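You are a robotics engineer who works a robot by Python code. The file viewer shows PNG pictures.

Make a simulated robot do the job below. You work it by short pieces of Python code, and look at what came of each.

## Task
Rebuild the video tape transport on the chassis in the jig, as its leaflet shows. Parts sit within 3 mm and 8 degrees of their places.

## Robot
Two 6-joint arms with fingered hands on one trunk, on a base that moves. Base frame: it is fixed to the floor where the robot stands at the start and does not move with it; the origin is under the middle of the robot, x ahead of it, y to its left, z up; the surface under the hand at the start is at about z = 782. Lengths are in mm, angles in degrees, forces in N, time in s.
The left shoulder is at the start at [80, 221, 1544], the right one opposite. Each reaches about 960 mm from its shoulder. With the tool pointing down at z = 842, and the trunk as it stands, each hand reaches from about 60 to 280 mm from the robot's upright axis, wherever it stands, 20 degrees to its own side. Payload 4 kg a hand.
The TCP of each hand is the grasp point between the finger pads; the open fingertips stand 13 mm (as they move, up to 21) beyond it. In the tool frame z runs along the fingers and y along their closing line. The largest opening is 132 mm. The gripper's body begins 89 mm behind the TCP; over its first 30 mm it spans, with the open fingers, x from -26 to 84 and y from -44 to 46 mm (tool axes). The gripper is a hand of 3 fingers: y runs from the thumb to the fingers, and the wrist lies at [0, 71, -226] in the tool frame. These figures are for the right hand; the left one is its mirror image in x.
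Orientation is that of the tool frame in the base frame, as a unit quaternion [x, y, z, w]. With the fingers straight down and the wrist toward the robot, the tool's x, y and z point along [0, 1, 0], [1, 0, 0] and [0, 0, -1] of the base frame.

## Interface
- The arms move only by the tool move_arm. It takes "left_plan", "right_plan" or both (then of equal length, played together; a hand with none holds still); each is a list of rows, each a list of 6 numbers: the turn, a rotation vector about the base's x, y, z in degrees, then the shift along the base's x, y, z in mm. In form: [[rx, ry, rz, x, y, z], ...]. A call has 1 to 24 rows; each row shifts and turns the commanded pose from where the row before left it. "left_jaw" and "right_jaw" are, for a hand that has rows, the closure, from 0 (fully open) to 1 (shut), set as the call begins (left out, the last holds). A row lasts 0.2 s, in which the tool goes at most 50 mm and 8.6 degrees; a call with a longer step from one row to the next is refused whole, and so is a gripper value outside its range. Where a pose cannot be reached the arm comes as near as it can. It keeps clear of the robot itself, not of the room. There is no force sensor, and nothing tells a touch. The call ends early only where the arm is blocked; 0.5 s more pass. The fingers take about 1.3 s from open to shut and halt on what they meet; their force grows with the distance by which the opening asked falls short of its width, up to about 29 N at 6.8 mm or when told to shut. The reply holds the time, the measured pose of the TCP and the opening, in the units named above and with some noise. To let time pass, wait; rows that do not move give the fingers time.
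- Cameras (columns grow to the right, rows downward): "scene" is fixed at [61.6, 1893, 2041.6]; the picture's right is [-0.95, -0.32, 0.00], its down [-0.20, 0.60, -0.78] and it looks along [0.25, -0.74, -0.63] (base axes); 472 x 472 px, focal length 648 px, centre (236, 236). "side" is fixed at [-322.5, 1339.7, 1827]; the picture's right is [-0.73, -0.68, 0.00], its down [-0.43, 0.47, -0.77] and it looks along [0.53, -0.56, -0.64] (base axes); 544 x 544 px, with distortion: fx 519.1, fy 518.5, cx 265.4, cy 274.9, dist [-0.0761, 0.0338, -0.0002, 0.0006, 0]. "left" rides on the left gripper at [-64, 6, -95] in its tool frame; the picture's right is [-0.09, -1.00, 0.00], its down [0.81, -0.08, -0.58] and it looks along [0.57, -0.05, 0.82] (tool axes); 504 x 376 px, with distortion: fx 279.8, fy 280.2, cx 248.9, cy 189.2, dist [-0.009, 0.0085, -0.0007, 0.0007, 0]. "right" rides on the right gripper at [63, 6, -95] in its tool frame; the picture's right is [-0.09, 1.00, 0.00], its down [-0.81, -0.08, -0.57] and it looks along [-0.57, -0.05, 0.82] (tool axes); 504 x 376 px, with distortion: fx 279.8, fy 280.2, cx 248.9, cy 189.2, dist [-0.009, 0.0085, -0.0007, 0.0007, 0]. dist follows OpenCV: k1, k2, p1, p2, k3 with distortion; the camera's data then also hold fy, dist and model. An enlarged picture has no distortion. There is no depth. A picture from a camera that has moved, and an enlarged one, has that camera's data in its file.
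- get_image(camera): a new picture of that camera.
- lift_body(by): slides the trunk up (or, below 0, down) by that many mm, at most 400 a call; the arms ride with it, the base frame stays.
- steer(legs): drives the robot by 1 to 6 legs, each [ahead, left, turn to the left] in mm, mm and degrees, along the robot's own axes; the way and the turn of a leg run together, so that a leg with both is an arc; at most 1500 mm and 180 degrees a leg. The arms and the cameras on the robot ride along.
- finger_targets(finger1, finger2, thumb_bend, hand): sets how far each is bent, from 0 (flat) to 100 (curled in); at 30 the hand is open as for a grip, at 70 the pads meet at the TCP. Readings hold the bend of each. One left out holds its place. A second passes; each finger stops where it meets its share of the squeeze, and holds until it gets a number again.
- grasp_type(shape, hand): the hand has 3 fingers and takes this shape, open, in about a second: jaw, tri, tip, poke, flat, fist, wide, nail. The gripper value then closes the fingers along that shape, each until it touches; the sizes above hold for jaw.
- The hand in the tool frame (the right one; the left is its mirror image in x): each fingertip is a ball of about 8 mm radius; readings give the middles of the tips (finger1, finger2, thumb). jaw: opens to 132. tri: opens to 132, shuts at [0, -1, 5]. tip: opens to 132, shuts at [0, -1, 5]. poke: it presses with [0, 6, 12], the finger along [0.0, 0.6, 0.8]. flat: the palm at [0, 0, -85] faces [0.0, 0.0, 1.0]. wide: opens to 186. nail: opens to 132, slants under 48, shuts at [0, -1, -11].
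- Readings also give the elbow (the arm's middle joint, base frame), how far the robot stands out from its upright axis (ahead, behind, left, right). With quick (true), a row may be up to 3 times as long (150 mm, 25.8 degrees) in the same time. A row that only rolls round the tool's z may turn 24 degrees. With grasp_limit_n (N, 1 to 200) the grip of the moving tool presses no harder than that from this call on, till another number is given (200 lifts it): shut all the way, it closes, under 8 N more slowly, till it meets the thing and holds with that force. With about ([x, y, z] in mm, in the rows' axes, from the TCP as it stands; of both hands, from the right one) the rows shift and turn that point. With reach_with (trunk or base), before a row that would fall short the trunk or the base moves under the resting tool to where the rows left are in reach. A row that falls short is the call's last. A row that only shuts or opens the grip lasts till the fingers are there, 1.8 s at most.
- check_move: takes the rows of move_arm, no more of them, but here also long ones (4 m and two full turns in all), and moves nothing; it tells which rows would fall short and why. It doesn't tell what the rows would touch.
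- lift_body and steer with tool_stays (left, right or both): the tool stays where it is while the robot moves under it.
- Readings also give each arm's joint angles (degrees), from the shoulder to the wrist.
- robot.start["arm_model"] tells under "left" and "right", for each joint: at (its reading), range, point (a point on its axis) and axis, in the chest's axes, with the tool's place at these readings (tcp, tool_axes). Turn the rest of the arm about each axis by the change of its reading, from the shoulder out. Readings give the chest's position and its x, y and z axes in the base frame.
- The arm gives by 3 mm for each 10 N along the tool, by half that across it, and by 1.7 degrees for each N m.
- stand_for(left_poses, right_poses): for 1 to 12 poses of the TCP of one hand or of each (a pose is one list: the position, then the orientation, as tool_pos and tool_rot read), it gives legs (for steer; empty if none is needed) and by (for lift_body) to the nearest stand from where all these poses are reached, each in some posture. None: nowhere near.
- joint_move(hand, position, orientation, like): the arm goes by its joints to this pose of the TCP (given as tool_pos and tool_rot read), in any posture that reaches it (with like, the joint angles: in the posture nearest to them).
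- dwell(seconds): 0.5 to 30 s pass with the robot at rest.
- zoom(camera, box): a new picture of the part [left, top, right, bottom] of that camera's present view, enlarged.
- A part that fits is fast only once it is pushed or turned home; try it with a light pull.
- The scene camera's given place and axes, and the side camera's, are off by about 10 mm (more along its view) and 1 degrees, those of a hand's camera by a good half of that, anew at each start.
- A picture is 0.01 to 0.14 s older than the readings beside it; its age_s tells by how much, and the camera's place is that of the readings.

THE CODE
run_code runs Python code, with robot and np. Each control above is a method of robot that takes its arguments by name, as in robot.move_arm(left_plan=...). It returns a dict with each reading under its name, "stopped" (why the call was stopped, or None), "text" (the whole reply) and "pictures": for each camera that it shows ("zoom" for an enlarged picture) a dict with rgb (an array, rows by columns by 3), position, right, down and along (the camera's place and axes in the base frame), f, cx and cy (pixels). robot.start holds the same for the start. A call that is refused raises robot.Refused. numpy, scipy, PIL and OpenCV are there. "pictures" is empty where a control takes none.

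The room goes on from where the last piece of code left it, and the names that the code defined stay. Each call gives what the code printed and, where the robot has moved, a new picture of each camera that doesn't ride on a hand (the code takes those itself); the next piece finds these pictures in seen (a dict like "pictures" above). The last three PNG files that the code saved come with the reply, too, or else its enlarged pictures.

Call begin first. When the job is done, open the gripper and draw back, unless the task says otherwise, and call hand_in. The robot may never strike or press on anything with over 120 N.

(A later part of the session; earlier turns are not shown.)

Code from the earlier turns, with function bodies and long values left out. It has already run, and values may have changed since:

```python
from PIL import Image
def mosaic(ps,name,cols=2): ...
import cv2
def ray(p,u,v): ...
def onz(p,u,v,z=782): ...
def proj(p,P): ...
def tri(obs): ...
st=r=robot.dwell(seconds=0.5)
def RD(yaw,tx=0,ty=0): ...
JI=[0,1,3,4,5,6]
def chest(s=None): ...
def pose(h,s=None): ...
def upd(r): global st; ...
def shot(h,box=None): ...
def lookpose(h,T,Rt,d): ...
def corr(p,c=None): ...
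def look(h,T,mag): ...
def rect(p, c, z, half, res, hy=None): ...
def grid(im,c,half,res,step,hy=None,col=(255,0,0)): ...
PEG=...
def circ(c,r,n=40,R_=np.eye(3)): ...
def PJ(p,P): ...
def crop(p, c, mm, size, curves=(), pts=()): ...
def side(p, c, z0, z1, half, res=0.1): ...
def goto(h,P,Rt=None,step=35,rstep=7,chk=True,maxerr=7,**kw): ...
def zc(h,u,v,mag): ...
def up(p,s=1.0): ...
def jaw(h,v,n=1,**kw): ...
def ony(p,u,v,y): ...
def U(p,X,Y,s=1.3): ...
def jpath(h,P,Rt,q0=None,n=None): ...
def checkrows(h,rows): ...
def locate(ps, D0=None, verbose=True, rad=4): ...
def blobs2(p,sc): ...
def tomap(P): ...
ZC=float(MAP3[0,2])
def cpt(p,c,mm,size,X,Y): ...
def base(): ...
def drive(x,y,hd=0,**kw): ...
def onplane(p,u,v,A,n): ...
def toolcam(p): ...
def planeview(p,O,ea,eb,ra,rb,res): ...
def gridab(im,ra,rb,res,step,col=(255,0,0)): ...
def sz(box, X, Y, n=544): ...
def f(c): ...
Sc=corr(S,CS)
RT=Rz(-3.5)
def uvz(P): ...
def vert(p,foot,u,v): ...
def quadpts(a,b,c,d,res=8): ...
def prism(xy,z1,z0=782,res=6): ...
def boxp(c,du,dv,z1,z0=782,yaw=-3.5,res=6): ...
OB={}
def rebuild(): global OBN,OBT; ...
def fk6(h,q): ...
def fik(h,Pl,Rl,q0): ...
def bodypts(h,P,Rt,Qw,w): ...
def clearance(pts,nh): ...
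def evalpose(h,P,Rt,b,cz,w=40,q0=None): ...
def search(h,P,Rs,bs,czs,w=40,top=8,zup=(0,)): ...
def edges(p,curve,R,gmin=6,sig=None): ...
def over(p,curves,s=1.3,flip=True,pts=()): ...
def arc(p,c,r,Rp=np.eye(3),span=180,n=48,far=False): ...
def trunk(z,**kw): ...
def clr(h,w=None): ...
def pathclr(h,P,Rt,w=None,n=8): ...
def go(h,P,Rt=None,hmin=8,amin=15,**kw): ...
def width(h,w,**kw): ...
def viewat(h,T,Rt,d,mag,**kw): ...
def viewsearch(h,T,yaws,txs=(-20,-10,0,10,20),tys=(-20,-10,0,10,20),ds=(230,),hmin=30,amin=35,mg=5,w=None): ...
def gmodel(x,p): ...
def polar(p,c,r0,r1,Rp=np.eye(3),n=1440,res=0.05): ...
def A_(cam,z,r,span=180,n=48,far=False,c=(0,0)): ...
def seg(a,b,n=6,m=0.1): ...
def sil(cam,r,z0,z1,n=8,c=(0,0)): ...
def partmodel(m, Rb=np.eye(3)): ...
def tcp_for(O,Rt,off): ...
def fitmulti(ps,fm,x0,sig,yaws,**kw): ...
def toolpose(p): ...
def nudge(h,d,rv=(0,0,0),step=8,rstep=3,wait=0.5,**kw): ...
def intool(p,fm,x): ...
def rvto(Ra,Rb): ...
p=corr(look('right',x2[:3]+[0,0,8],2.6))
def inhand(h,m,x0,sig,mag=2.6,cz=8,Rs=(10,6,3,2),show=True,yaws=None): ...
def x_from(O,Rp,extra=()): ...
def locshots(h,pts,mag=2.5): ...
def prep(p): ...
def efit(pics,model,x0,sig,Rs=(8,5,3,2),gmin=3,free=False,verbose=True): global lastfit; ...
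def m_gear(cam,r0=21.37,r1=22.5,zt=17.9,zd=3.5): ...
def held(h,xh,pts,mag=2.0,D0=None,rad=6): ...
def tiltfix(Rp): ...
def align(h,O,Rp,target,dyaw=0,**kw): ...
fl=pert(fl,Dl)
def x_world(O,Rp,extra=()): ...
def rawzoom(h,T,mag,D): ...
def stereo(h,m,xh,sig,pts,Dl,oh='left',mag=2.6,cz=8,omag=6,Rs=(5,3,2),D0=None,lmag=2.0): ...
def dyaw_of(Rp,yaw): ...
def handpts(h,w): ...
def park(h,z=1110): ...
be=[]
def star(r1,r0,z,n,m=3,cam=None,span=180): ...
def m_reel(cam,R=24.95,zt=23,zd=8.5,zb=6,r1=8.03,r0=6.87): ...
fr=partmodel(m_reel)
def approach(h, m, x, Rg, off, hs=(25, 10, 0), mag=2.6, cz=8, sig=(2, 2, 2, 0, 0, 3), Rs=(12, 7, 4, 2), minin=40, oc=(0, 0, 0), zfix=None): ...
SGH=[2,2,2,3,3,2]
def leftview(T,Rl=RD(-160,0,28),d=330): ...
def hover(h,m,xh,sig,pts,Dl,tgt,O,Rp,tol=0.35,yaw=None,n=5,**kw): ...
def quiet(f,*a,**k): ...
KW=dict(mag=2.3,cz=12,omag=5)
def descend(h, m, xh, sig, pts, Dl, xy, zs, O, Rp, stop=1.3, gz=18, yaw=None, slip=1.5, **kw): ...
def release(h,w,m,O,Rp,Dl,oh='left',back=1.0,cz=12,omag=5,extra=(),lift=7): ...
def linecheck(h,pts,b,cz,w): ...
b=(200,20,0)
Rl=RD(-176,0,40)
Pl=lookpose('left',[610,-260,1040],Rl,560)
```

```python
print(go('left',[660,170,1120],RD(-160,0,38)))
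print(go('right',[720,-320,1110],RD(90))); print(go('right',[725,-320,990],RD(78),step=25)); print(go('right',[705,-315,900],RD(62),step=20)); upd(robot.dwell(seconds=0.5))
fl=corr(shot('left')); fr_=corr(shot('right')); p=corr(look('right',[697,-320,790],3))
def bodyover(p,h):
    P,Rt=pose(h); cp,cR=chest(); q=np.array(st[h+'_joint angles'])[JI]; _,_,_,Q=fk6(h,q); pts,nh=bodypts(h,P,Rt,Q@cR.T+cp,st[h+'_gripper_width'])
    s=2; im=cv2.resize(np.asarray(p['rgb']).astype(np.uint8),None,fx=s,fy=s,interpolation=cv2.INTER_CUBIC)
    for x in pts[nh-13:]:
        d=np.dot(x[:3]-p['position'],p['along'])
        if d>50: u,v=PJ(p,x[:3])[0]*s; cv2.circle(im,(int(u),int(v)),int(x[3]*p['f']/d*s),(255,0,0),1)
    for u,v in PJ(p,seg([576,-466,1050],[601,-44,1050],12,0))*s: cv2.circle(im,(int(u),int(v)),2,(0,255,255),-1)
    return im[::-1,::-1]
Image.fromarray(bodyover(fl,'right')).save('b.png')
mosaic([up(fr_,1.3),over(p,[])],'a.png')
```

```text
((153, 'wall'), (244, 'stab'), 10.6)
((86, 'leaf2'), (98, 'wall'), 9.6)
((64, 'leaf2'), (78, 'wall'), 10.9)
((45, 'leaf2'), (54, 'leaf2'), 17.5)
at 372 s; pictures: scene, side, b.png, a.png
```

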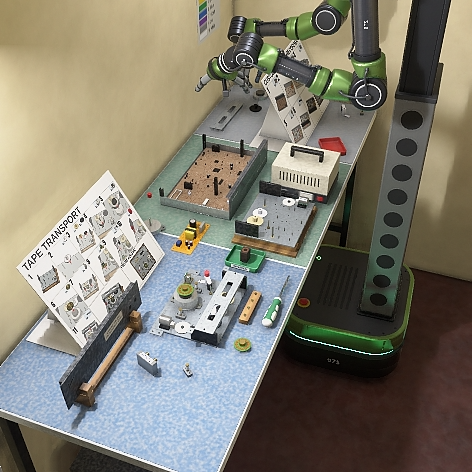

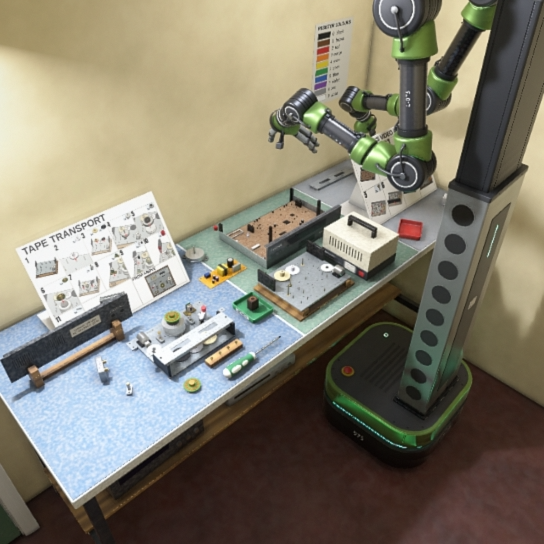

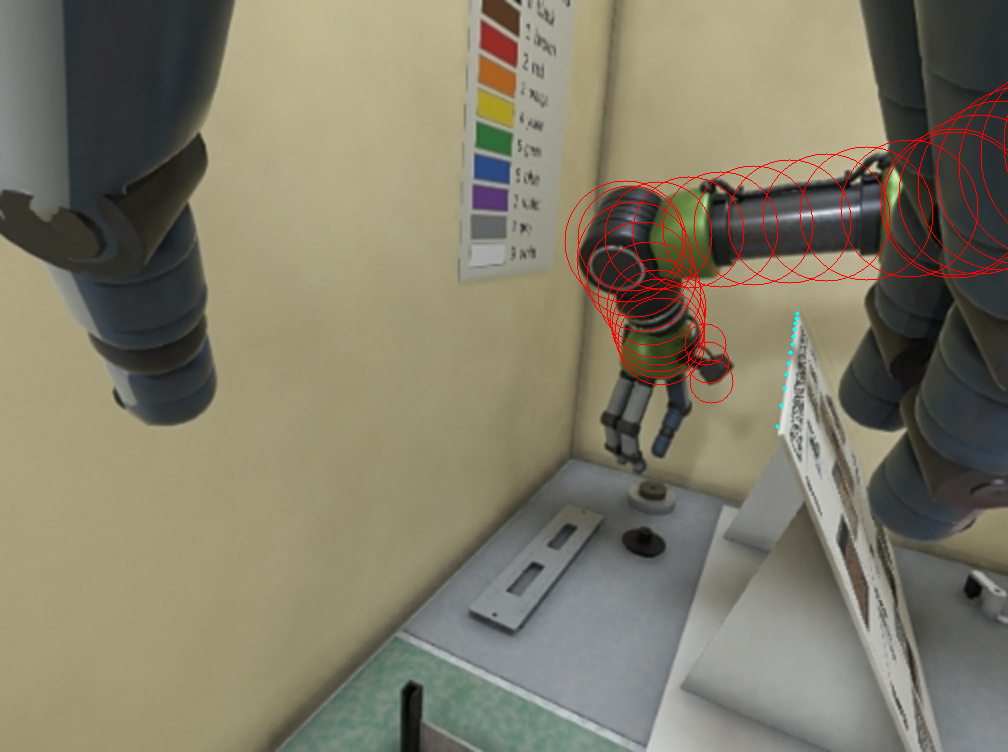

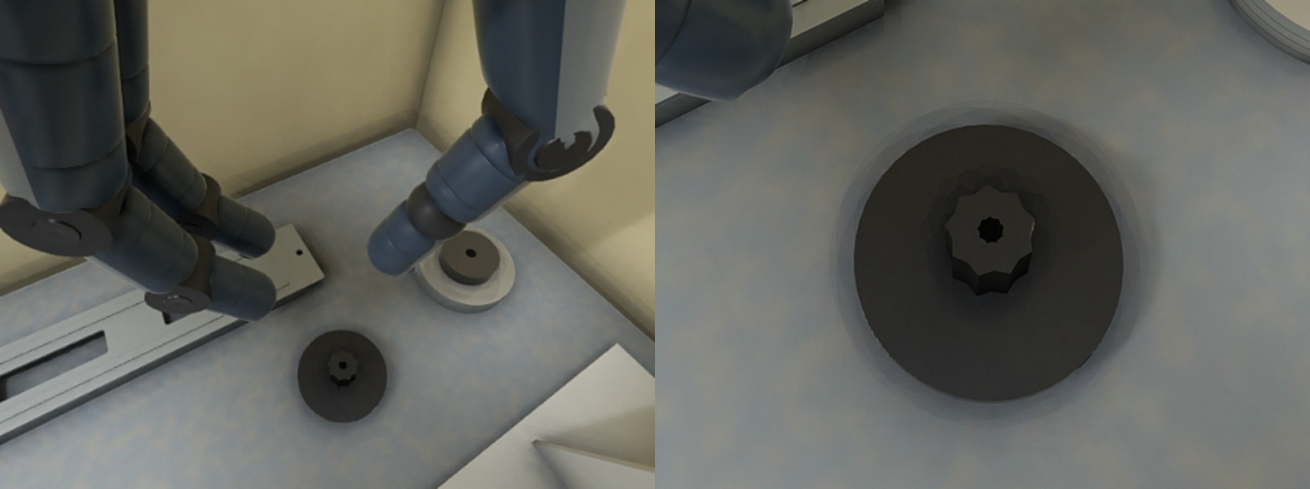

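```python
def xy_isect(obs):
    A=[];b=[]
    for p,u,v in obs:
        d=ray(p,u,v)[:2]; n=np.array([-d[1],d[0]])/np.linalg.norm(d); A.append(n); b.append(n@p['position'][:2])
    return np.linalg.lstsq(np.array(A),np.array(b),rcond=None)[0]
cn=xy_isect([U(fl,577,400,2),U(fr_,422,92)]); print('corner',cn,uvz([*cn,0]),'table corner',uvz(onz(*U(fr_,413,128))))
for v in (880,890,900,910):
    print(v,onplane(*U(fl,459,281,2),RT@[v,0,0],RT@[1,0,0]))
print(tri([U(fl,459,281,2),(Sc,310,103)]),uvz(tri([U(fl,459,281,2),(Sc,310,103)])[0]))
t=onz(*U(p,990,230),804); tip=onz(*U(p,991,184),804)-t; y0=np.degrees(np.arctan2(tip[1],tip[0]))
x,_=efit([p],fr,[t[0],t[1],781,0,0,y0],[1,1,1,0,0,2],Rs=(4,3,2))
Rg=RD(62); Pg=tcp_for(x[:3],Rg,[0,2.8,24])
print(go('right',Pg+[0,0,50],Rg,step=15)); upd(robot.dwell(seconds=0.5))
x,xh,ovs=approach('right',m_reel,x,Rg,[-0.2,2.8,24],hs=(22,8),cz=12,mag=2.3,sig=(1.5,1.5,1.5,0,0,0.3),Rs=(8,5,3,2))
Image.fromarray(bodyover(corr(shot('left')),'right')).save('b.png')
mosaic(ovs,'a.png')
```

```text
corner [ 842.06 -507.62] [ 871.48 -455.27    0.  ] table corner [ 867.24 -449.98  782.  ]
880 [ 870.51 -182.01 1082.68]
890 [ 879.53 -198.31 1080.06]
900 [ 888.56 -214.6  1077.44]
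910 [ 897.58 -230.89 1074.83]
(array([ 892.08, -210.93, 1081.06]), array([5.91, 5.91])) [ 903.29 -156.08 1081.06]
fit [ 695.12 -320.34  779.95    0.      0.    -36.67] inl 110 / 200 med 0.1 sd [0.03 0.03 0.12 0.82]
((54, 'leaf2'), (28, 'leaf2'), 20.7)
fit [ 693.43 -318.99  780.57    0.      0.    -33.11] inl 111 / 200 med 0.1 sd [0.04 0.03 0.1  1.19]
   move [ -2.3    1.44 -26.19] [ 0.24 -0.02 -0.3 ]
fit [ 692.22 -319.24  780.49    0.      0.    -33.16] inl 109 / 200 med 0.1 sd [0.03 0.02 0.08 0.3 ]
   move [ -0.03  -0.62 -14.26] [-0.38  0.25  0.27]
fit [ 694.26 -319.49  778.34    0.      0.    -33.23] inl 101 / 200 med 0.15 sd [0.03 0.03 0.07 0.31]
in tool [ 0.07  3.13 32.02]
at 377 s; pictures: scene, side, b.png, a.png
```

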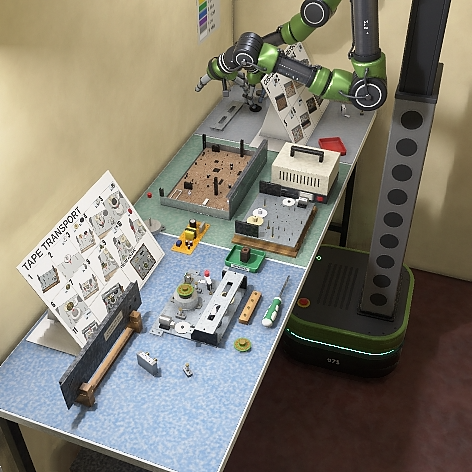

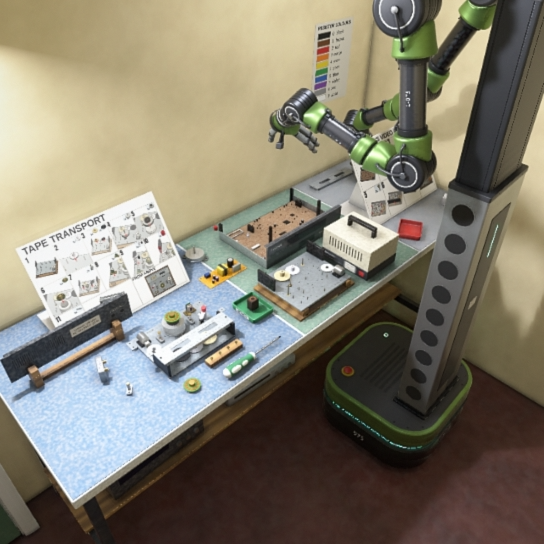

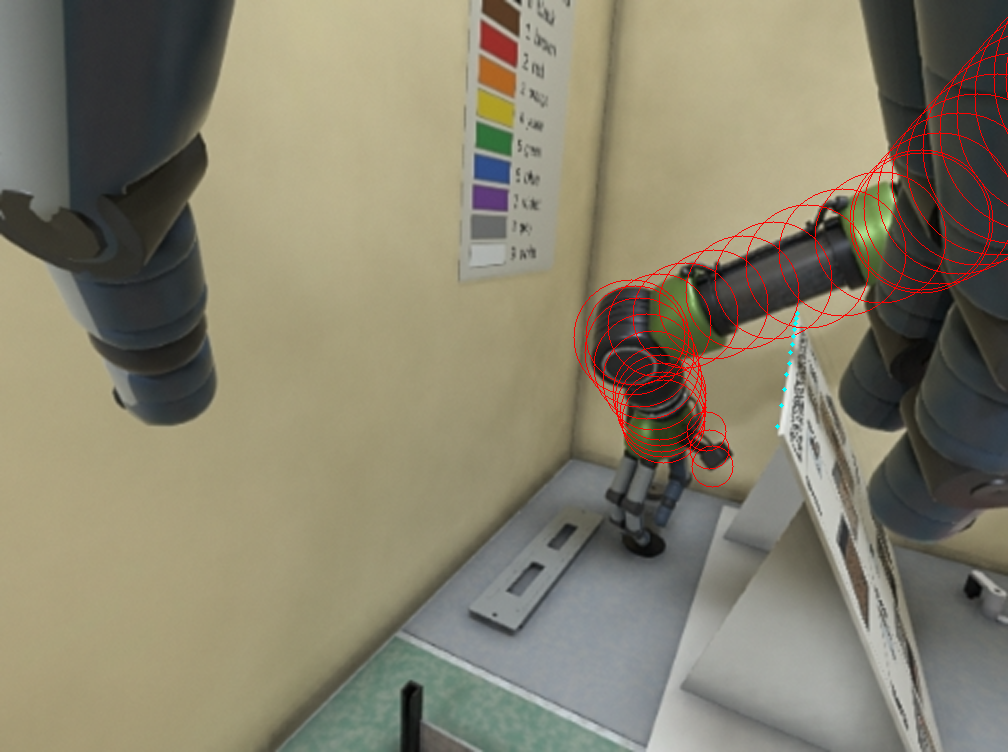

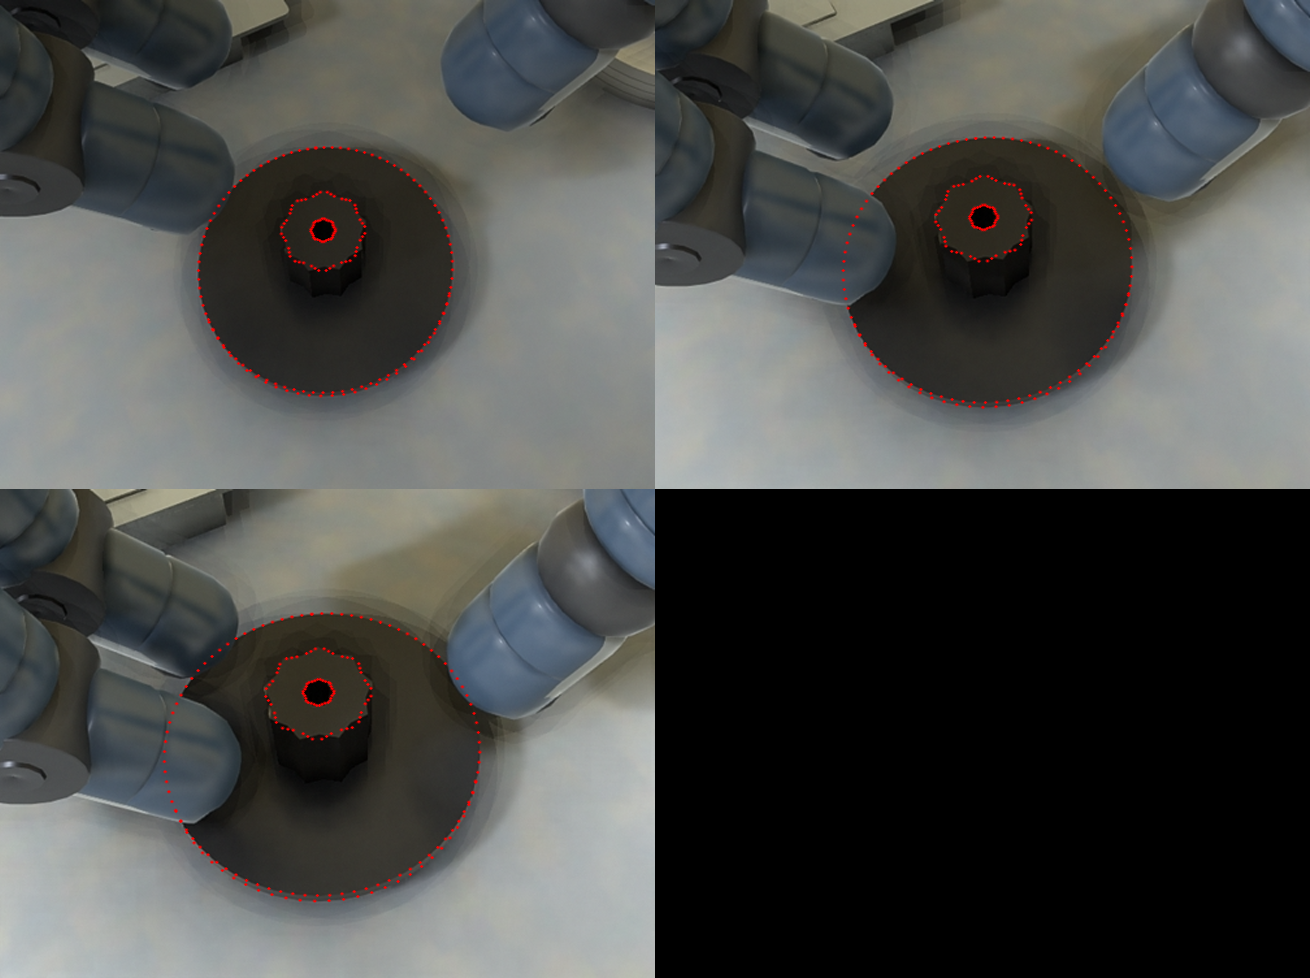

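```python
WALLU=870; WALLV=-453
def m_reel(cam,R=24.95,zt=23,zd=8.5,zb=6,r1=8.2,r0=6.85):
    return [A_(cam,zd,R,n=90),A_(cam,zb,R,70,30)]+star(r1,r0,zt,9)+star(2.35,2.35*r0/r1,zt,9,2)
fr=partmodel(m_reel)
for q in be: q.pop('_f',None)
xb,_=efit(be,fr,[372,-258.4,782,0,0,172.5,24.9,23,8.5,6,8.2,6.85],[1,1,1,0,0,3,1,0,1,1,.5,.5],Rs=(5,3,2),free=True)
RD_=xb[6:]*24.95/xb[6]; print(RD_)
def m_reel(cam,R=24.95,zt=22,zd=22-(23-xb[8])*24.95/xb[6],zb=22-(23-xb[9])*24.95/xb[6],r1=RD_[4],r0=RD_[5]):
    return [A_(cam,zd,R,n=90),A_(cam,zb,R,70,30)]+star(r1,r0,zt,9)+star(2.35,2.35*r0/r1,zt,9,2)
fr=partmodel(m_reel); print(m_reel.__defaults__)
p=corr(look('right',x[:3]+[0,0,12],2.3)); x[2]+=1
x=fitmulti([p],fr,x,[1,1,1,0,0,3],(-10,-5,0,5),Rs=(4,3,2))
x,xh,ovs=approach('right',m_reel,x,Rg,[-0.2,2.5,23],hs=(0,0),cz=12,mag=2.3,sig=(1.5,1.5,1.5,0,0,0.3),Rs=(8,5,3,2))
print(clr('right'))
mosaic(ovs,'a.png')
```

```text
fit [ 372.55 -257.98  781.24    0.      0.    172.25   25.03   23.      8.5     5.99    8.07    6.89] inl 522 / 630 med 0.08 sd [0.56 0.45 0.7  0.18 0.1  0.06]
[24.95 22.93  8.47  5.97  8.04  6.87]
(24.95, 22, np.float64(7.5462305362216), np.float64(5.0378637846041485), np.float64(8.040869814974188), np.float64(6.869731245743817))
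best 137 / 210 [ 694.26 -319.46  779.36    0.      0.    -30.79]
fit [ 694.24 -319.46  779.35    0.      0.    -30.68] inl 144 / 210 med 0.09 sd [0.03 0.02 0.06 0.22]
   move [-0.1   0.59 -8.02] [ 0.24 -0.22 -0.25]
fit [ 694.36 -319.53  781.17    0.      0.    -30.72] inl 142 / 210 med 0.1 sd [0.03 0.02 0.06 0.21]
   move [ 0.42  0.67 -0.05] [0.01 0.29 0.34]
fit [ 694.06 -319.21  781.47    0.      0.    -30.6 ] inl 140 / 210 med 0.1 sd [0.03 0.02 0.06 0.21]
in tool [ 0.06  2.16 23.12]
((51, 'leaf2'), (10, 'leaf2'))
at 380 s; pictures: scene, side, a.png
```

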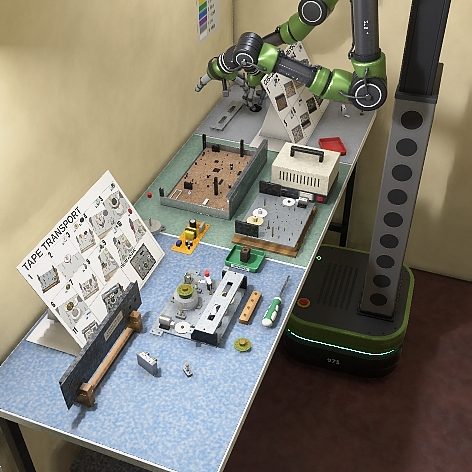

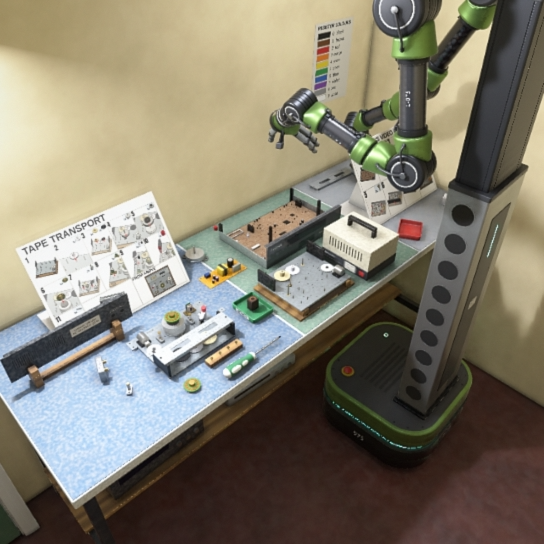

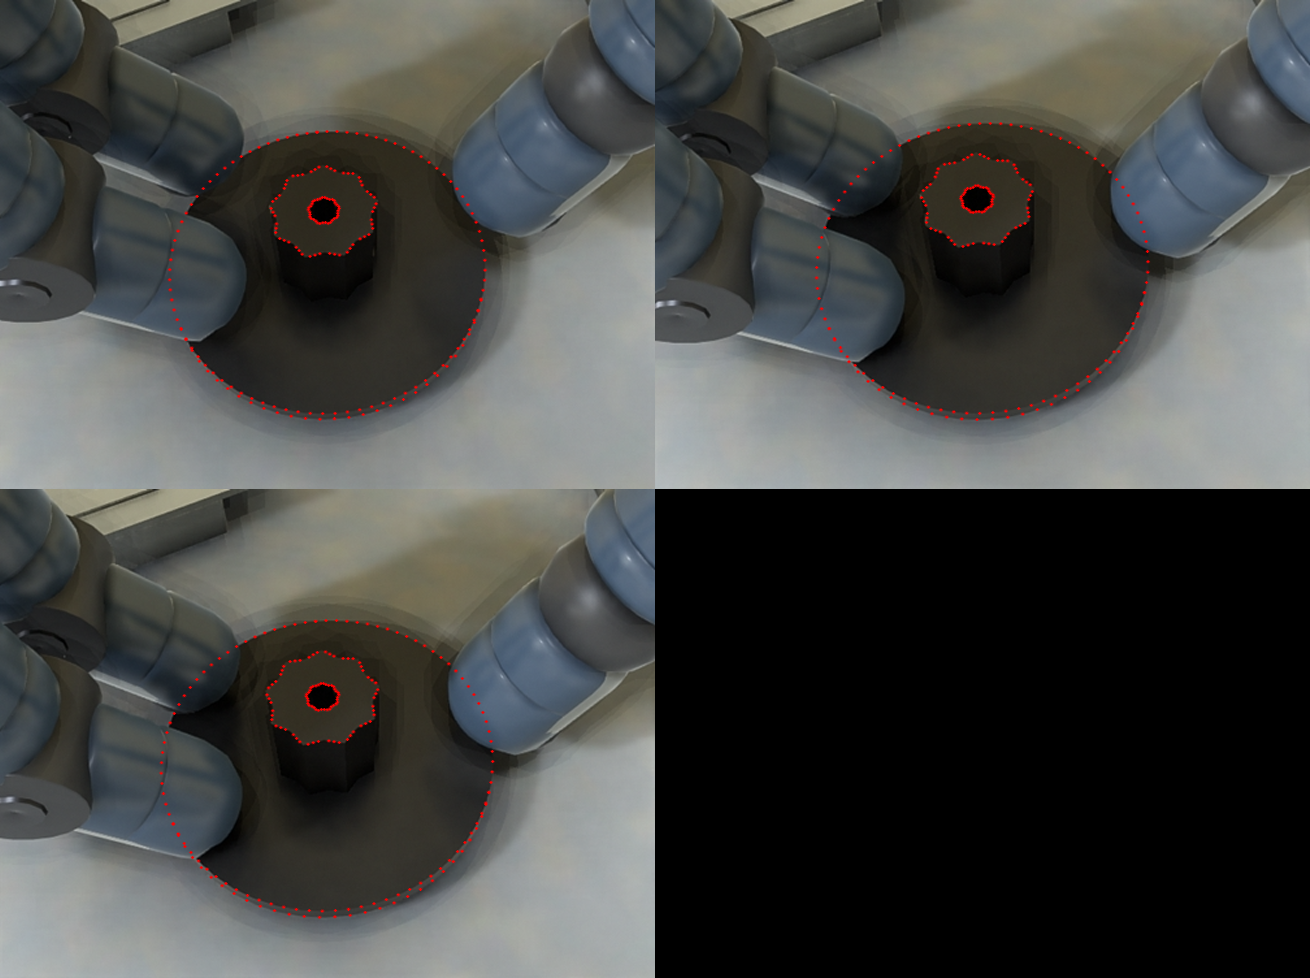

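```python
width('right',6,grasp_limit_n=7); jaw('right',1-6/132,n=5); print(st['right_gripper_width'],st['right_fingertips'])
xh,o1=inhand('right',m_reel,xh,SGH,mag=2.3,cz=12,Rs=(8,5,3,2))
nudge('right',[0,0,16]); upd(robot.dwell(seconds=1))
xh,o2=inhand('right',m_reel,xh,SGH,mag=2.3,cz=12,Rs=(8,5,3,2)); print(st['right_gripper_width'],st['right_fingertips'])
mosaic([o1,o2],'a.png')
```

```text
9.2 [[12.5, 11.2, 3.9], [-11.9, 10.5, 4.5], [-0.2, -12.2, 2.5]]
fit [ -0.37   1.4   22.6    1.65  -0.82 176.57] inl 119 / 210 med 0.11 sd [0.04 0.04 0.06 0.12 0.09 0.37]
fit [ -0.33   0.87  22.78   3.35  -1.06 175.69] inl 125 / 210 med 0.11 sd [0.04 0.03 0.06 0.11 0.09 0.36]
9.2 [[11.7, 11.1, 4.8], [-11.9, 10.5, 4.5], [-0.2, -12.2, 2.5]]
at 385 s; pictures: scene, side, a.png
```

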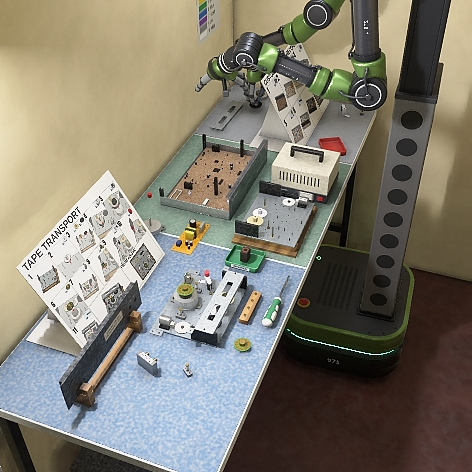

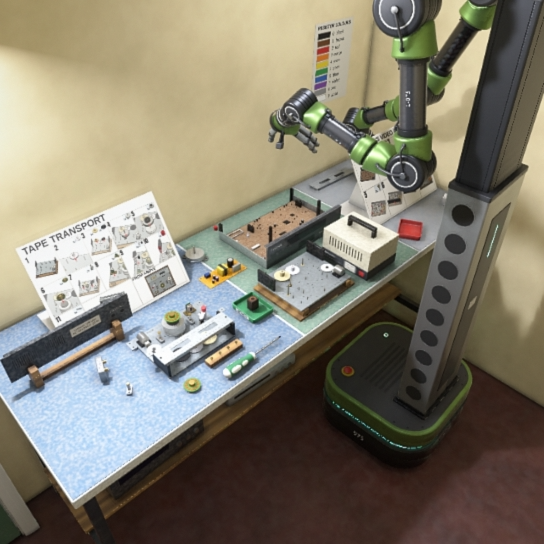

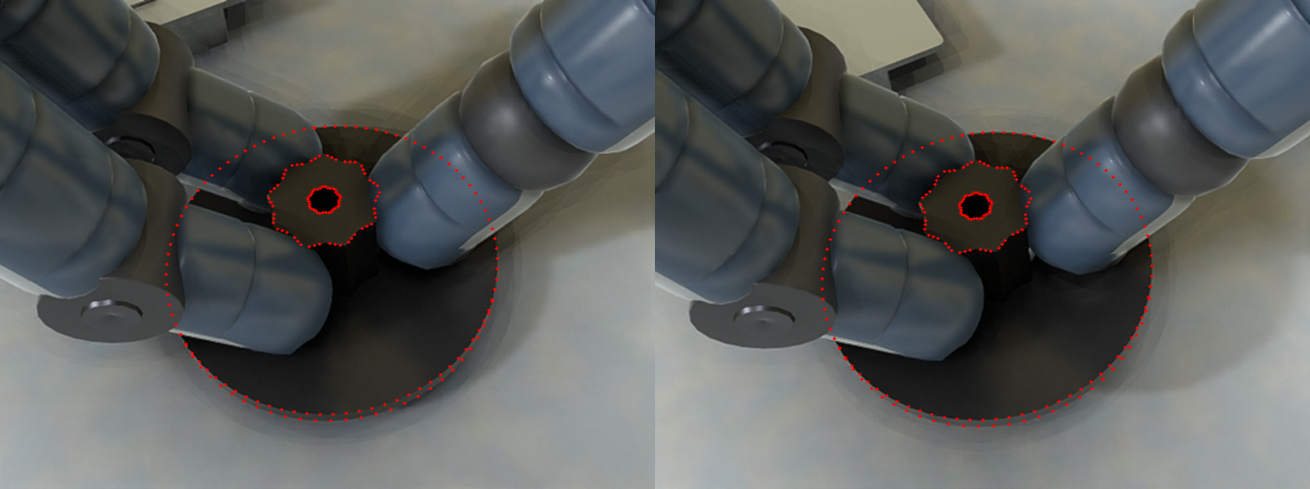

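```python
print(go('right',[705,-315,900],RD(62),step=20,amin=8)); print(go('right',[725,-315,990],RD(78),step=20)); print(go('right',[715,-310,1120],RD(90),step=25))
print(go('right',[620,-280,1130],RD(95),step=25))
xh,o2=inhand('right',m_reel,xh,SGH,mag=2.3,cz=12,Rs=(8,5,3,2))
print(go('left',[600,260,1130],RD(-135,0,20))); print(park('left'))
drive(40,300); trunk(1545); drive(40,700)
print(go('right',[468,325,960],RD(87),step=25)); print(go('right',[470,324,890],RD(87),step=20))
Dl=leftview([478,350,845],d=350)
xh,o3=inhand('right',m_reel,xh,SGH,mag=2.3,cz=12,Rs=(8,5,3,2))
PTS=[[420,290,ZC],[420,370,ZC]]
O,Rp,xh,ov,pb=stereo('right',m_reel,xh,SGH,PTS,Dl,mag=2.3,cz=12,omag=5); print(O,tiltfix(Rp),xh)
xy=np.array(PEG['black'][:2])
O,Rp,xh,ov=quiet(hover,'right',m_reel,xh,SGH,PTS,Dl,np.r_[xy,ZC+26+3],O,Rp,**KW)
mosaic([o2]+ov,'a.png')
```

```text
((53, 'leaf2'), (17, 'leaf2'), 20.2)
((46, 'leaf2'), (60, 'leaf2'), 17.1)
((63, 'wall'), (71, 'wall'), 7.6)
((68, 'leaf2'), (107, 'wall'), 4.8)
fit [ -0.81   1.22  23.11   0.65   0.07 175.51] inl 121 / 210 med 0.11 sd [0.04 0.04 0.06 0.12 0.08 0.37]
((153, 'wall'), (249, 'stab'), 8.1)
((226, 'stab'), (230, 'stab'), 8.5)
base [ 39.5 304.8  -0.2] [44.2, 305.1, 1583.5]
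chest [45.5, 302.4, 1543.8]
base [ 38.9 690.4   0.7] [42.8, 686.0, 1544.5]
((96, 'jig'), (274, 'jig'), 7.2)
((43, 'jig'), (215, 'case'), 24.6)
((187, 'ref'), (359, 'ref'), 10.4)
((94, 'ref'), (276, 'ref'), 15.2)
locate n 27 D [-0.08  0.07 -0.09  0.54 -0.4  -0.62] rms 0.99 sd [0.08 0.06 0.1 ]
fit [ -0.92   1.35  23.     1.33   0.58 176.02] inl 108 / 210 med 0.11 sd [0.04 0.04 0.07 0.13 0.09 0.41]
locate n 9 D [ 0.07 -0.05 -0.19 -1.29  0.29 -0.17] rms 1.07 sd [0.14 0.08 0.06]
fit [471.13 325.51 868.42  -0.94  -0.56  -7.31] inl 112 / 210 med 0.1 sd [0.04 0.04 0.07 0.14 0.1  0.36]
fit [470.93 325.65 868.81  -0.46  -0.44  -7.46] inl 156 / 420 med 0.23 sd [0.03 0.03 0.03 0.09 0.09 0.54]
[470.93 325.65 868.81] [ 0.46  0.44 -0.  ] [ -0.69   1.51  22.59   0.72   0.47 175.65]
>> hover err [-0.19  2.24  0.11] tilt [0.07 0.11] dyaw 0 | inl 165 / 420 med 0.22 | ['locate n 8 ']
>> hover err [-0.14 -0.14 -0.47] tilt [0.04 0.24] dyaw 0 | inl 166 / 420 med 0.22 | ['locate n 8 ']
at 413 s; pictures: scene, side, a.png
```

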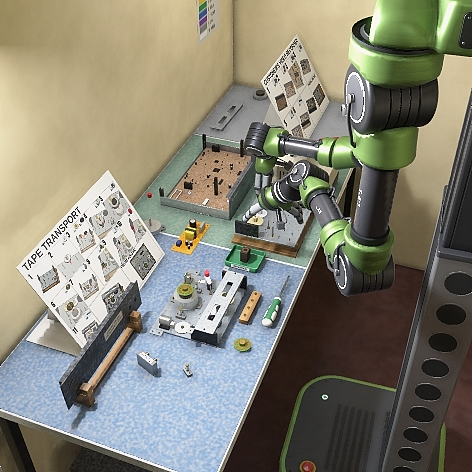

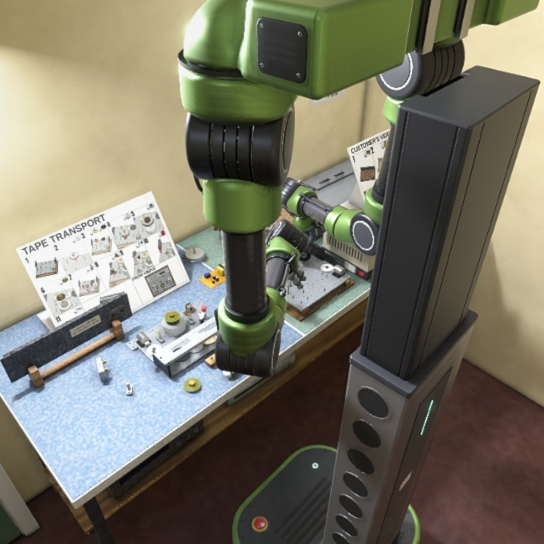

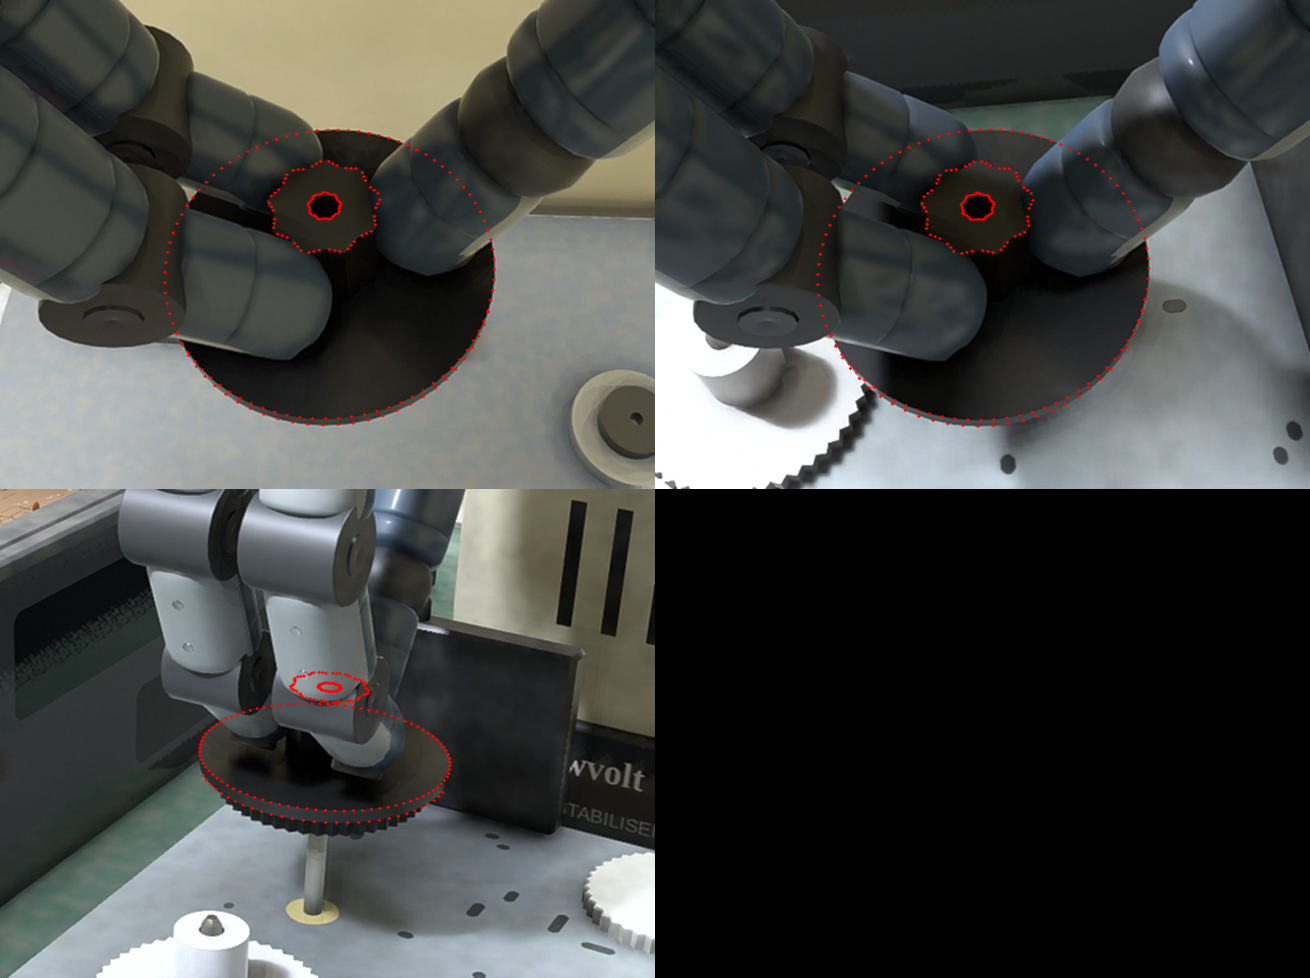

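```python
O,Rp,xh,ov2=quiet(descend,'right',m_reel,xh,SGH,PTS,Dl,xy,ZC+np.array([22,15,8,3,0.2]),O,Rp,stop=1.6,**KW)
if O[2]-ZC<1.5:
    O,Rp,xh,ov2=quiet(descend,'right',m_reel,xh,SGH,PTS,Dl,xy,ZC+np.array([-1.5]),O,Rp,stop=3,**KW)
    ov2+=release('right',24,m_reel,O,Rp,Dl,back=1.5)
mosaic(ov2,'a.png')
```

```text
>> z-target -0.24 z-ZC 21.76 err [0.29 0.07] tilt [-0.53 -1.71] dyaw 0 slip [ 0.66  0.14  0.02 -0.37 -1.89 -0.06] | inl 171 / 420 med 0.18 | ['locate n 7 ']
>> z-target 0.52 z-ZC 15.52 err [0.23 0.11] tilt [-0.    0.06] dyaw 0 slip [-0.6  -0.11 -0.05  0.31  1.8   0.  ] | inl 153 / 420 med 0.2  | ['locate n 9 ']
>> z-target -0.53 z-ZC 7.47 err [-0.46  0.3 ] tilt [-0.03  0.05] dyaw 0 slip [-0.    0.03 -0.13 -0.05  0.13 -0.24] | inl 131 / 420 med 0.26 | ['locate n 7 ']
>> z-target -0.60 z-ZC 2.40 err [0.33 0.18] tilt [ 0.06 -0.37] dyaw 0 slip [ 0.2  -0.08 -0.06  0.17 -0.31  0.1 ] | inl 119 / 420 med 0.33 | ['locate n 7 ']
>> z-target 0.46 z-ZC 0.66 err [ 0.1  -0.08] tilt [-0.29 -0.53] dyaw 0 slip [ 0.07  0.3  -0.   -0.33 -0.16  0.25] | inl 122 / 420 med 0.25 | ['locate n 7 ']
>> z-target 1.25 z-ZC -0.25 err [ 0.06 -0.1 ] tilt [-0.38 -0.11] dyaw 0 slip [-0.18 -0.08 -0.37 -0.12  0.32 -0.04] | inl 143 / 420 med 0.25 | ['locate n 7 ']
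25.4 [[11.4, 19.6, 4.4], [-12.0, 20.2, 4.1], [-0.5, -20.6, 4.0]]
fit [476.08 321.14 815.59  -0.15  -0.04  -5.83] inl 75 / 210 med 0.07 sd [0.14 0.39 0.23 0.1  0.15 1.83]
after release [476.08 321.14  -1.02]
at 425 s; pictures: scene, side, a.png
```

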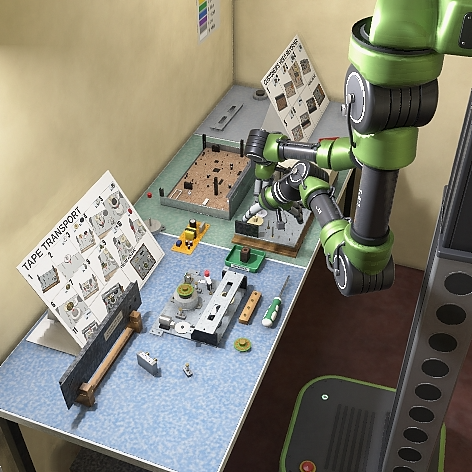

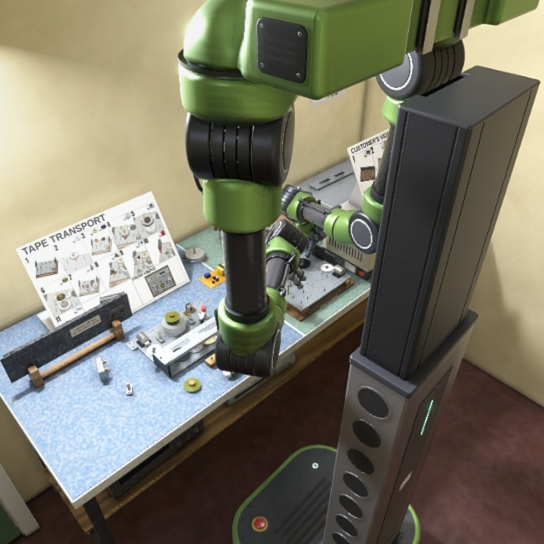

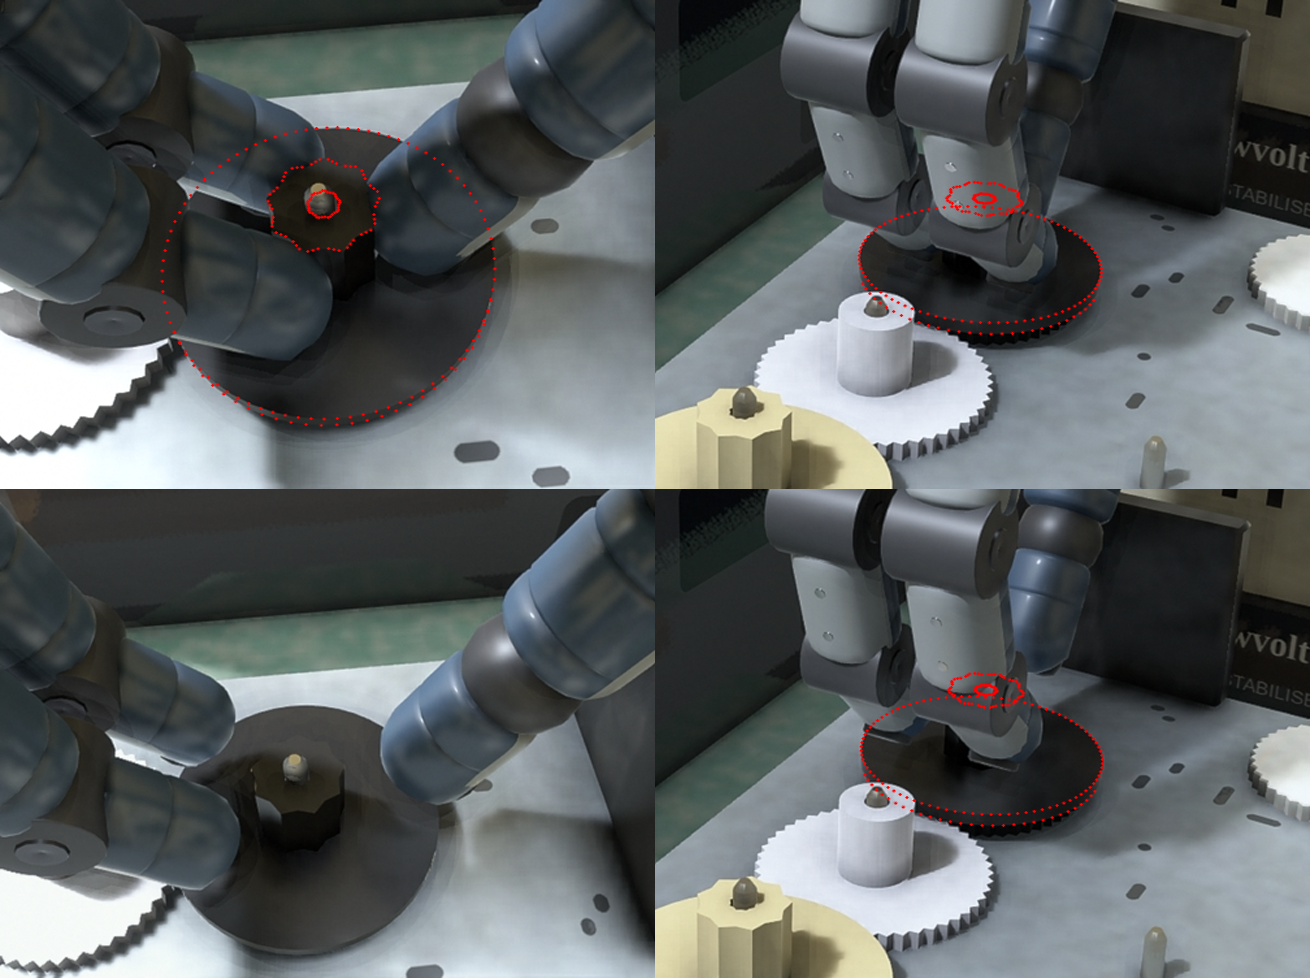

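```python
nudge('right',[0,0,40],step=10,wait=0)
OB['black']=np.r_[boxp(PEG['black'],36,36,ZC+8,ZC,res=4),boxp(PEG['black'],11,11,ZC+26,ZC,res=3)]; rebuild()
print(go('right',[470,350,990],RD(87)))
print(go('left',[420,760,1040],RD(-135,0,20)))
print(park('left'))
Rs=[(y,RD(y)) for y in (80,97,115)]
_=search('right',[797,512,797],Rs,[(x,y,0) for x in(160,200,230) for y in(650,750,850,950)],(1400,1470,1545),w=80,zup=(0,60,150),top=8)
upd(robot.dwell(seconds=0.5)); width('right',90)
p=corr(look('right',[797,512,790],6)); mosaic([up(p,1.3),up(shot('right'),1.3)],'a.png')
```

```text
((40, 'jig'), (220, 'case'), 17.1)
((99, 'ref'), (287, 'ref'), 19.1)
((183, 'ref'), (348, 'ref'), 13.5)
6 115 (160, 650, 0) 1400 [-16.  28.  57. -40. -80. -94.] 34.5 (3, 'leaf1') (21, 'leaf1')
6 115 (160, 650, 0) 1470 [-16.  35.  34. -43. -68. -82.] 31.6 (3, 'leaf1') (21, 'leaf1')
6 115 (160, 750, 0) 1400 [  -5.   24.   63.  -39.  -75. -104.] 39.5 (3, 'leaf1') (21, 'leaf1')
6 115 (160, 750, 0) 1470 [ -5.  29.  43. -42. -64. -94.] 41.4 (3, 'leaf1') (21, 'leaf1')
6 115 (160, 850, 0) 1400 [   6.   25.   63.  -36.  -69. -113.] 46.1 (3, 'leaf1') (21, 'leaf1')
6 115 (160, 850, 0) 1470 [   6.   29.   43.  -41.  -57. -102.] 41.2 (3, 'leaf1') (21, 'leaf1')
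6 115 (160, 950, 0) 1400 [  16.   28.   57.  -34.  -61. -121.] 51.2 (3, 'leaf1') (21, 'leaf1')
6 115 (160, 950, 0) 1470 [  16.   35.   33.  -41.  -47. -108.] 30.9 (3, 'leaf1') (21, 'leaf1')
at 433 s; pictures: scene, side, a.png
```

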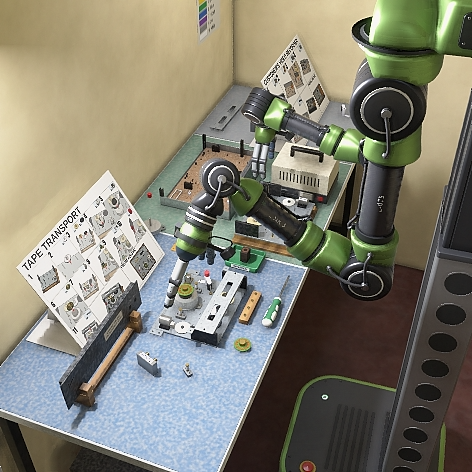

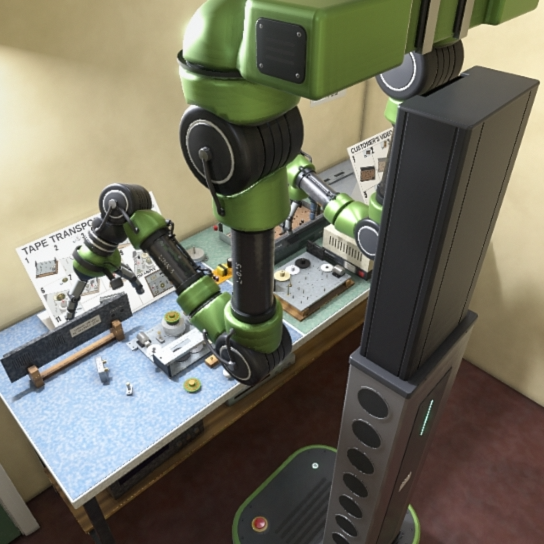

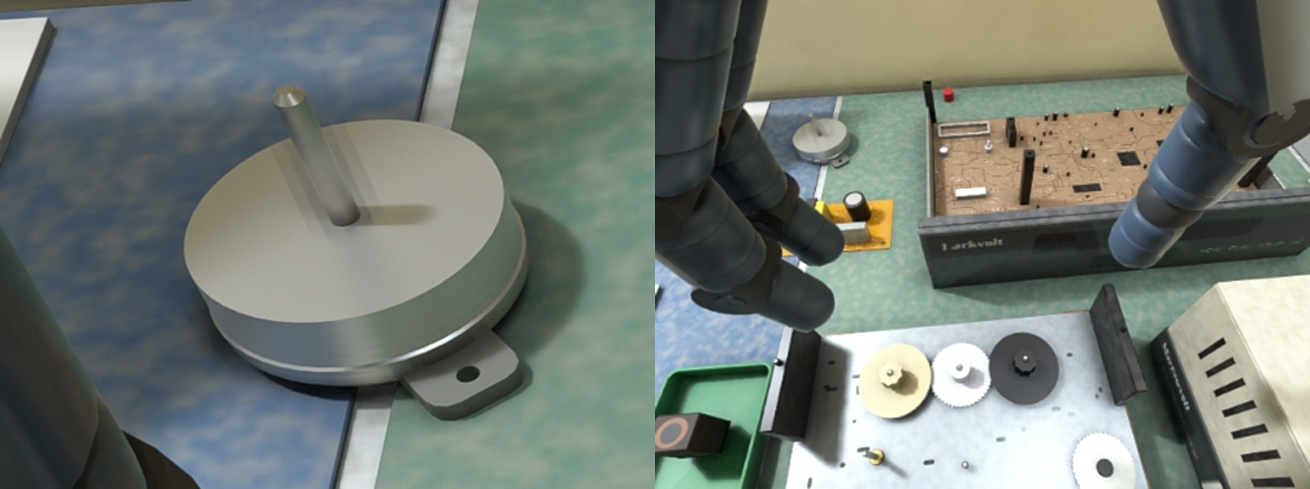

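```python
cd=onz(*U(p,345,217),782+17); he=onz(*U(p,468,374),786); print(cd,he,np.linalg.norm((he-cd)[:2]),np.degrees(np.arctan2(*(cd-he)[[1,0]])))
print('plate corner',onz(*U(p,55,18),784),'bottom corner',onz(Sc,189,281))
Lb=np.array([710,594,782.]); eu=RT@[1,0,0]; ev=RT@[0,1,0]
def Lp(u,v,z): return Lb+eu*u+ev*v+[0,0,z-782]
OB['leaf1']=np.r_[quadpts(Lp(0,-2,782),Lp(0,424,782),Lp(153,424,1050),Lp(153,-2,1050),6),quadpts(Lp(0,0,785),Lp(0,424,785),Lp(192,424,785),Lp(192,0,785),8),quadpts(Lp(0,85,782),Lp(183,85,782),Lp(124,85,1000),Lp(122,85,1000),6)]
rebuild(); print(Lp(192,0,784),Lp(153,0,1050),proj(Sc,Lp(153,0,1050)))
for h,ys in (('right',(97,108,158,174)),('left',(-83,-72,-22))):
    for y in ys:
        print(h,y,end=': ')
        _=search(h,[cd[0],cd[1],797],[(y,RD(y))],[(x,yy,0) for x in(160,200,230) for yy in ((250,400,550,700,850) if h=='right' else (100,250,400))],(1400,1470,1545),w=78,zup=(0,60,150),top=2)
```

```text
[792.78 504.52 799.  ] [757.01 481.9  786.  ] 42.319640702155915 32.29778645412951
plate corner [896.68 586.1  784.  ] bottom corner [710.42 594.42 782.  ]
[901.64 582.28 784.  ] [ 862.71  584.66 1050.  ] [150.13 188.69]
right 97: -6 97 (160, 550, 0) 1400 [-24.  41.  34. -38. -90. -68.] 25.4 (-3, 'leaf1') (8, 'leaf1')
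-6 97 (160, 700, 0) 1400 [-10.  29.  55. -40. -88. -84.] 27.1 (-3, 'leaf1') (8, 'leaf1')
right 108: 10 108 (160, 550, 0) 1400 [-25.  37.  42. -40. -86. -78.] 29.1 (5, 'leaf1') (19, 'leaf1')
10 108 (160, 700, 0) 1400 [-10.  26.  60. -40. -82. -94.] 32.9 (5, 'leaf1') (19, 'leaf1')
right 158: 62 158 (160, 550, 0) 1400 [ -23.   24.   63.  -31.  -61. -127.] 45.5 (31, 'leaf1') (69, 'leaf1')
62 158 (160, 550, 0) 1470 [ -23.   29.   44.  -37.  -48. -116.] 42.0 (31, 'leaf1') (69, 'leaf1')
right 174: 66 174 (200, 400, 0) 1400 [ -37.   30.   55.  -31.  -57. -126.] 45.8 (33, 'wall') (83, 'leaf1')
66 174 (230, 400, 0) 1400 [ -39.   25.   63.  -31.  -61. -126.] 46.0 (33, 'wall') (83, 'leaf1')
left -83: 16 -83 (160, 100, 0) 1400 [ 12.  34.  47. -41. -80. -88.] 34.5 (28, 'leaf1') (49, 'wall')
16 -83 (160, 250, 0) 1470 [ -4.  43.  18. -41. -74. -63.] 15.8 (28, 'leaf1') (49, 'wall')
left -72: 22 -72 (160, 100, 0) 1400 [ 12.  38.  40. -40. -85. -78.] 29.7 (22, 'leaf1') (36, 'wall')
22 -72 (200, 100, 0) 1470 [ 12.  35.  33. -41. -77. -72.] 31.5 (22, 'leaf1') (36, 'wall')
left -22:
at 433 s; pictures: none, as the robot has not moved
```

```python
print(go('right',[500,370,1060],RD(100)))
drive(170,540); trunk(1450)
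LD=[793,503,795]
for o in viewsearch('right',LD,(70,100,130,160),txs=(-15,0,15),tys=(-10,5,20),ds=(250,)): print(o)
```

```text
((127, 'jig'), (295, 'jig'), 14.0)
base [167.9 537.9  -0.4] [168.5, 538.8, 1544.4]
chest [170.1, 538.2, 1450.4]
(100, -15, -10, 250, 21, 46, (54, 'psu'), (168, 'stab'), 17.3)
(100, -15, 5, 250, 30, 32, (74, 'leaf1'), (107, 'wall'), 8.5)
(100, 0, -10, 250, 6, 45, (64, 'psu'), (164, 'jig'), 12.0)
(100, 15, -10, 250, -8, 48, (45, 'ref'), (160, 'jig'), 7.3)
(130, -15, -10, 250, 51, 46, (31, 'case'), (155, 'wall'), 33.0)
(130, -15, 5, 250, 60, 32, (40, 'case'), (88, 'wall'), 23.3)
(130, 0, -10, 250, 36, 45, (56, 'case'), (160, 'stab'), 35.0)
(130, 0, 5, 250, 34, 30, (69, 'case'), (139, 'leaf1'), 22.8)
(130, 0, 20, 250, 29, 15, (40, 'leaf1'), (77, 'leaf1'), 17.9)
(130, 15, -10, 250, 22, 48, (45, 'psu'), (153, 'jig'), 34.7)
(130, 15, 5, 250, 11, 34, (67, 'psu'), (164, 'leaf1'), 21.8)
(130, 15, 20, 250, -9, 23, (45, 'leaf1'), (108, 'leaf1'), 15.2)
(160, 0, -10, 250, 66, 45, (32, 'case'), (157, 'stab'), 29.3)
(160, 0, 5, 250, 64, 30, (59, 'wall'), (149, 'wall'), 31.4)
(160, 0, 20, 250, 59, 15, (46, 'wall'), (108, 'leaf1'), 32.8)
(160, 15, -10, 250, 52, 48, (45, 'psu'), (143, 'stab'), 42.1)
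(160, 15, 5, 250, 41, 34, (67, 'psu'), (164, 'jig'), 44.1)
(160, 15, 20, 250, 21, 23, (74, 'leaf1'), (162, 'leaf1'), 36.2)
at 438 s; pictures: scene, side
```

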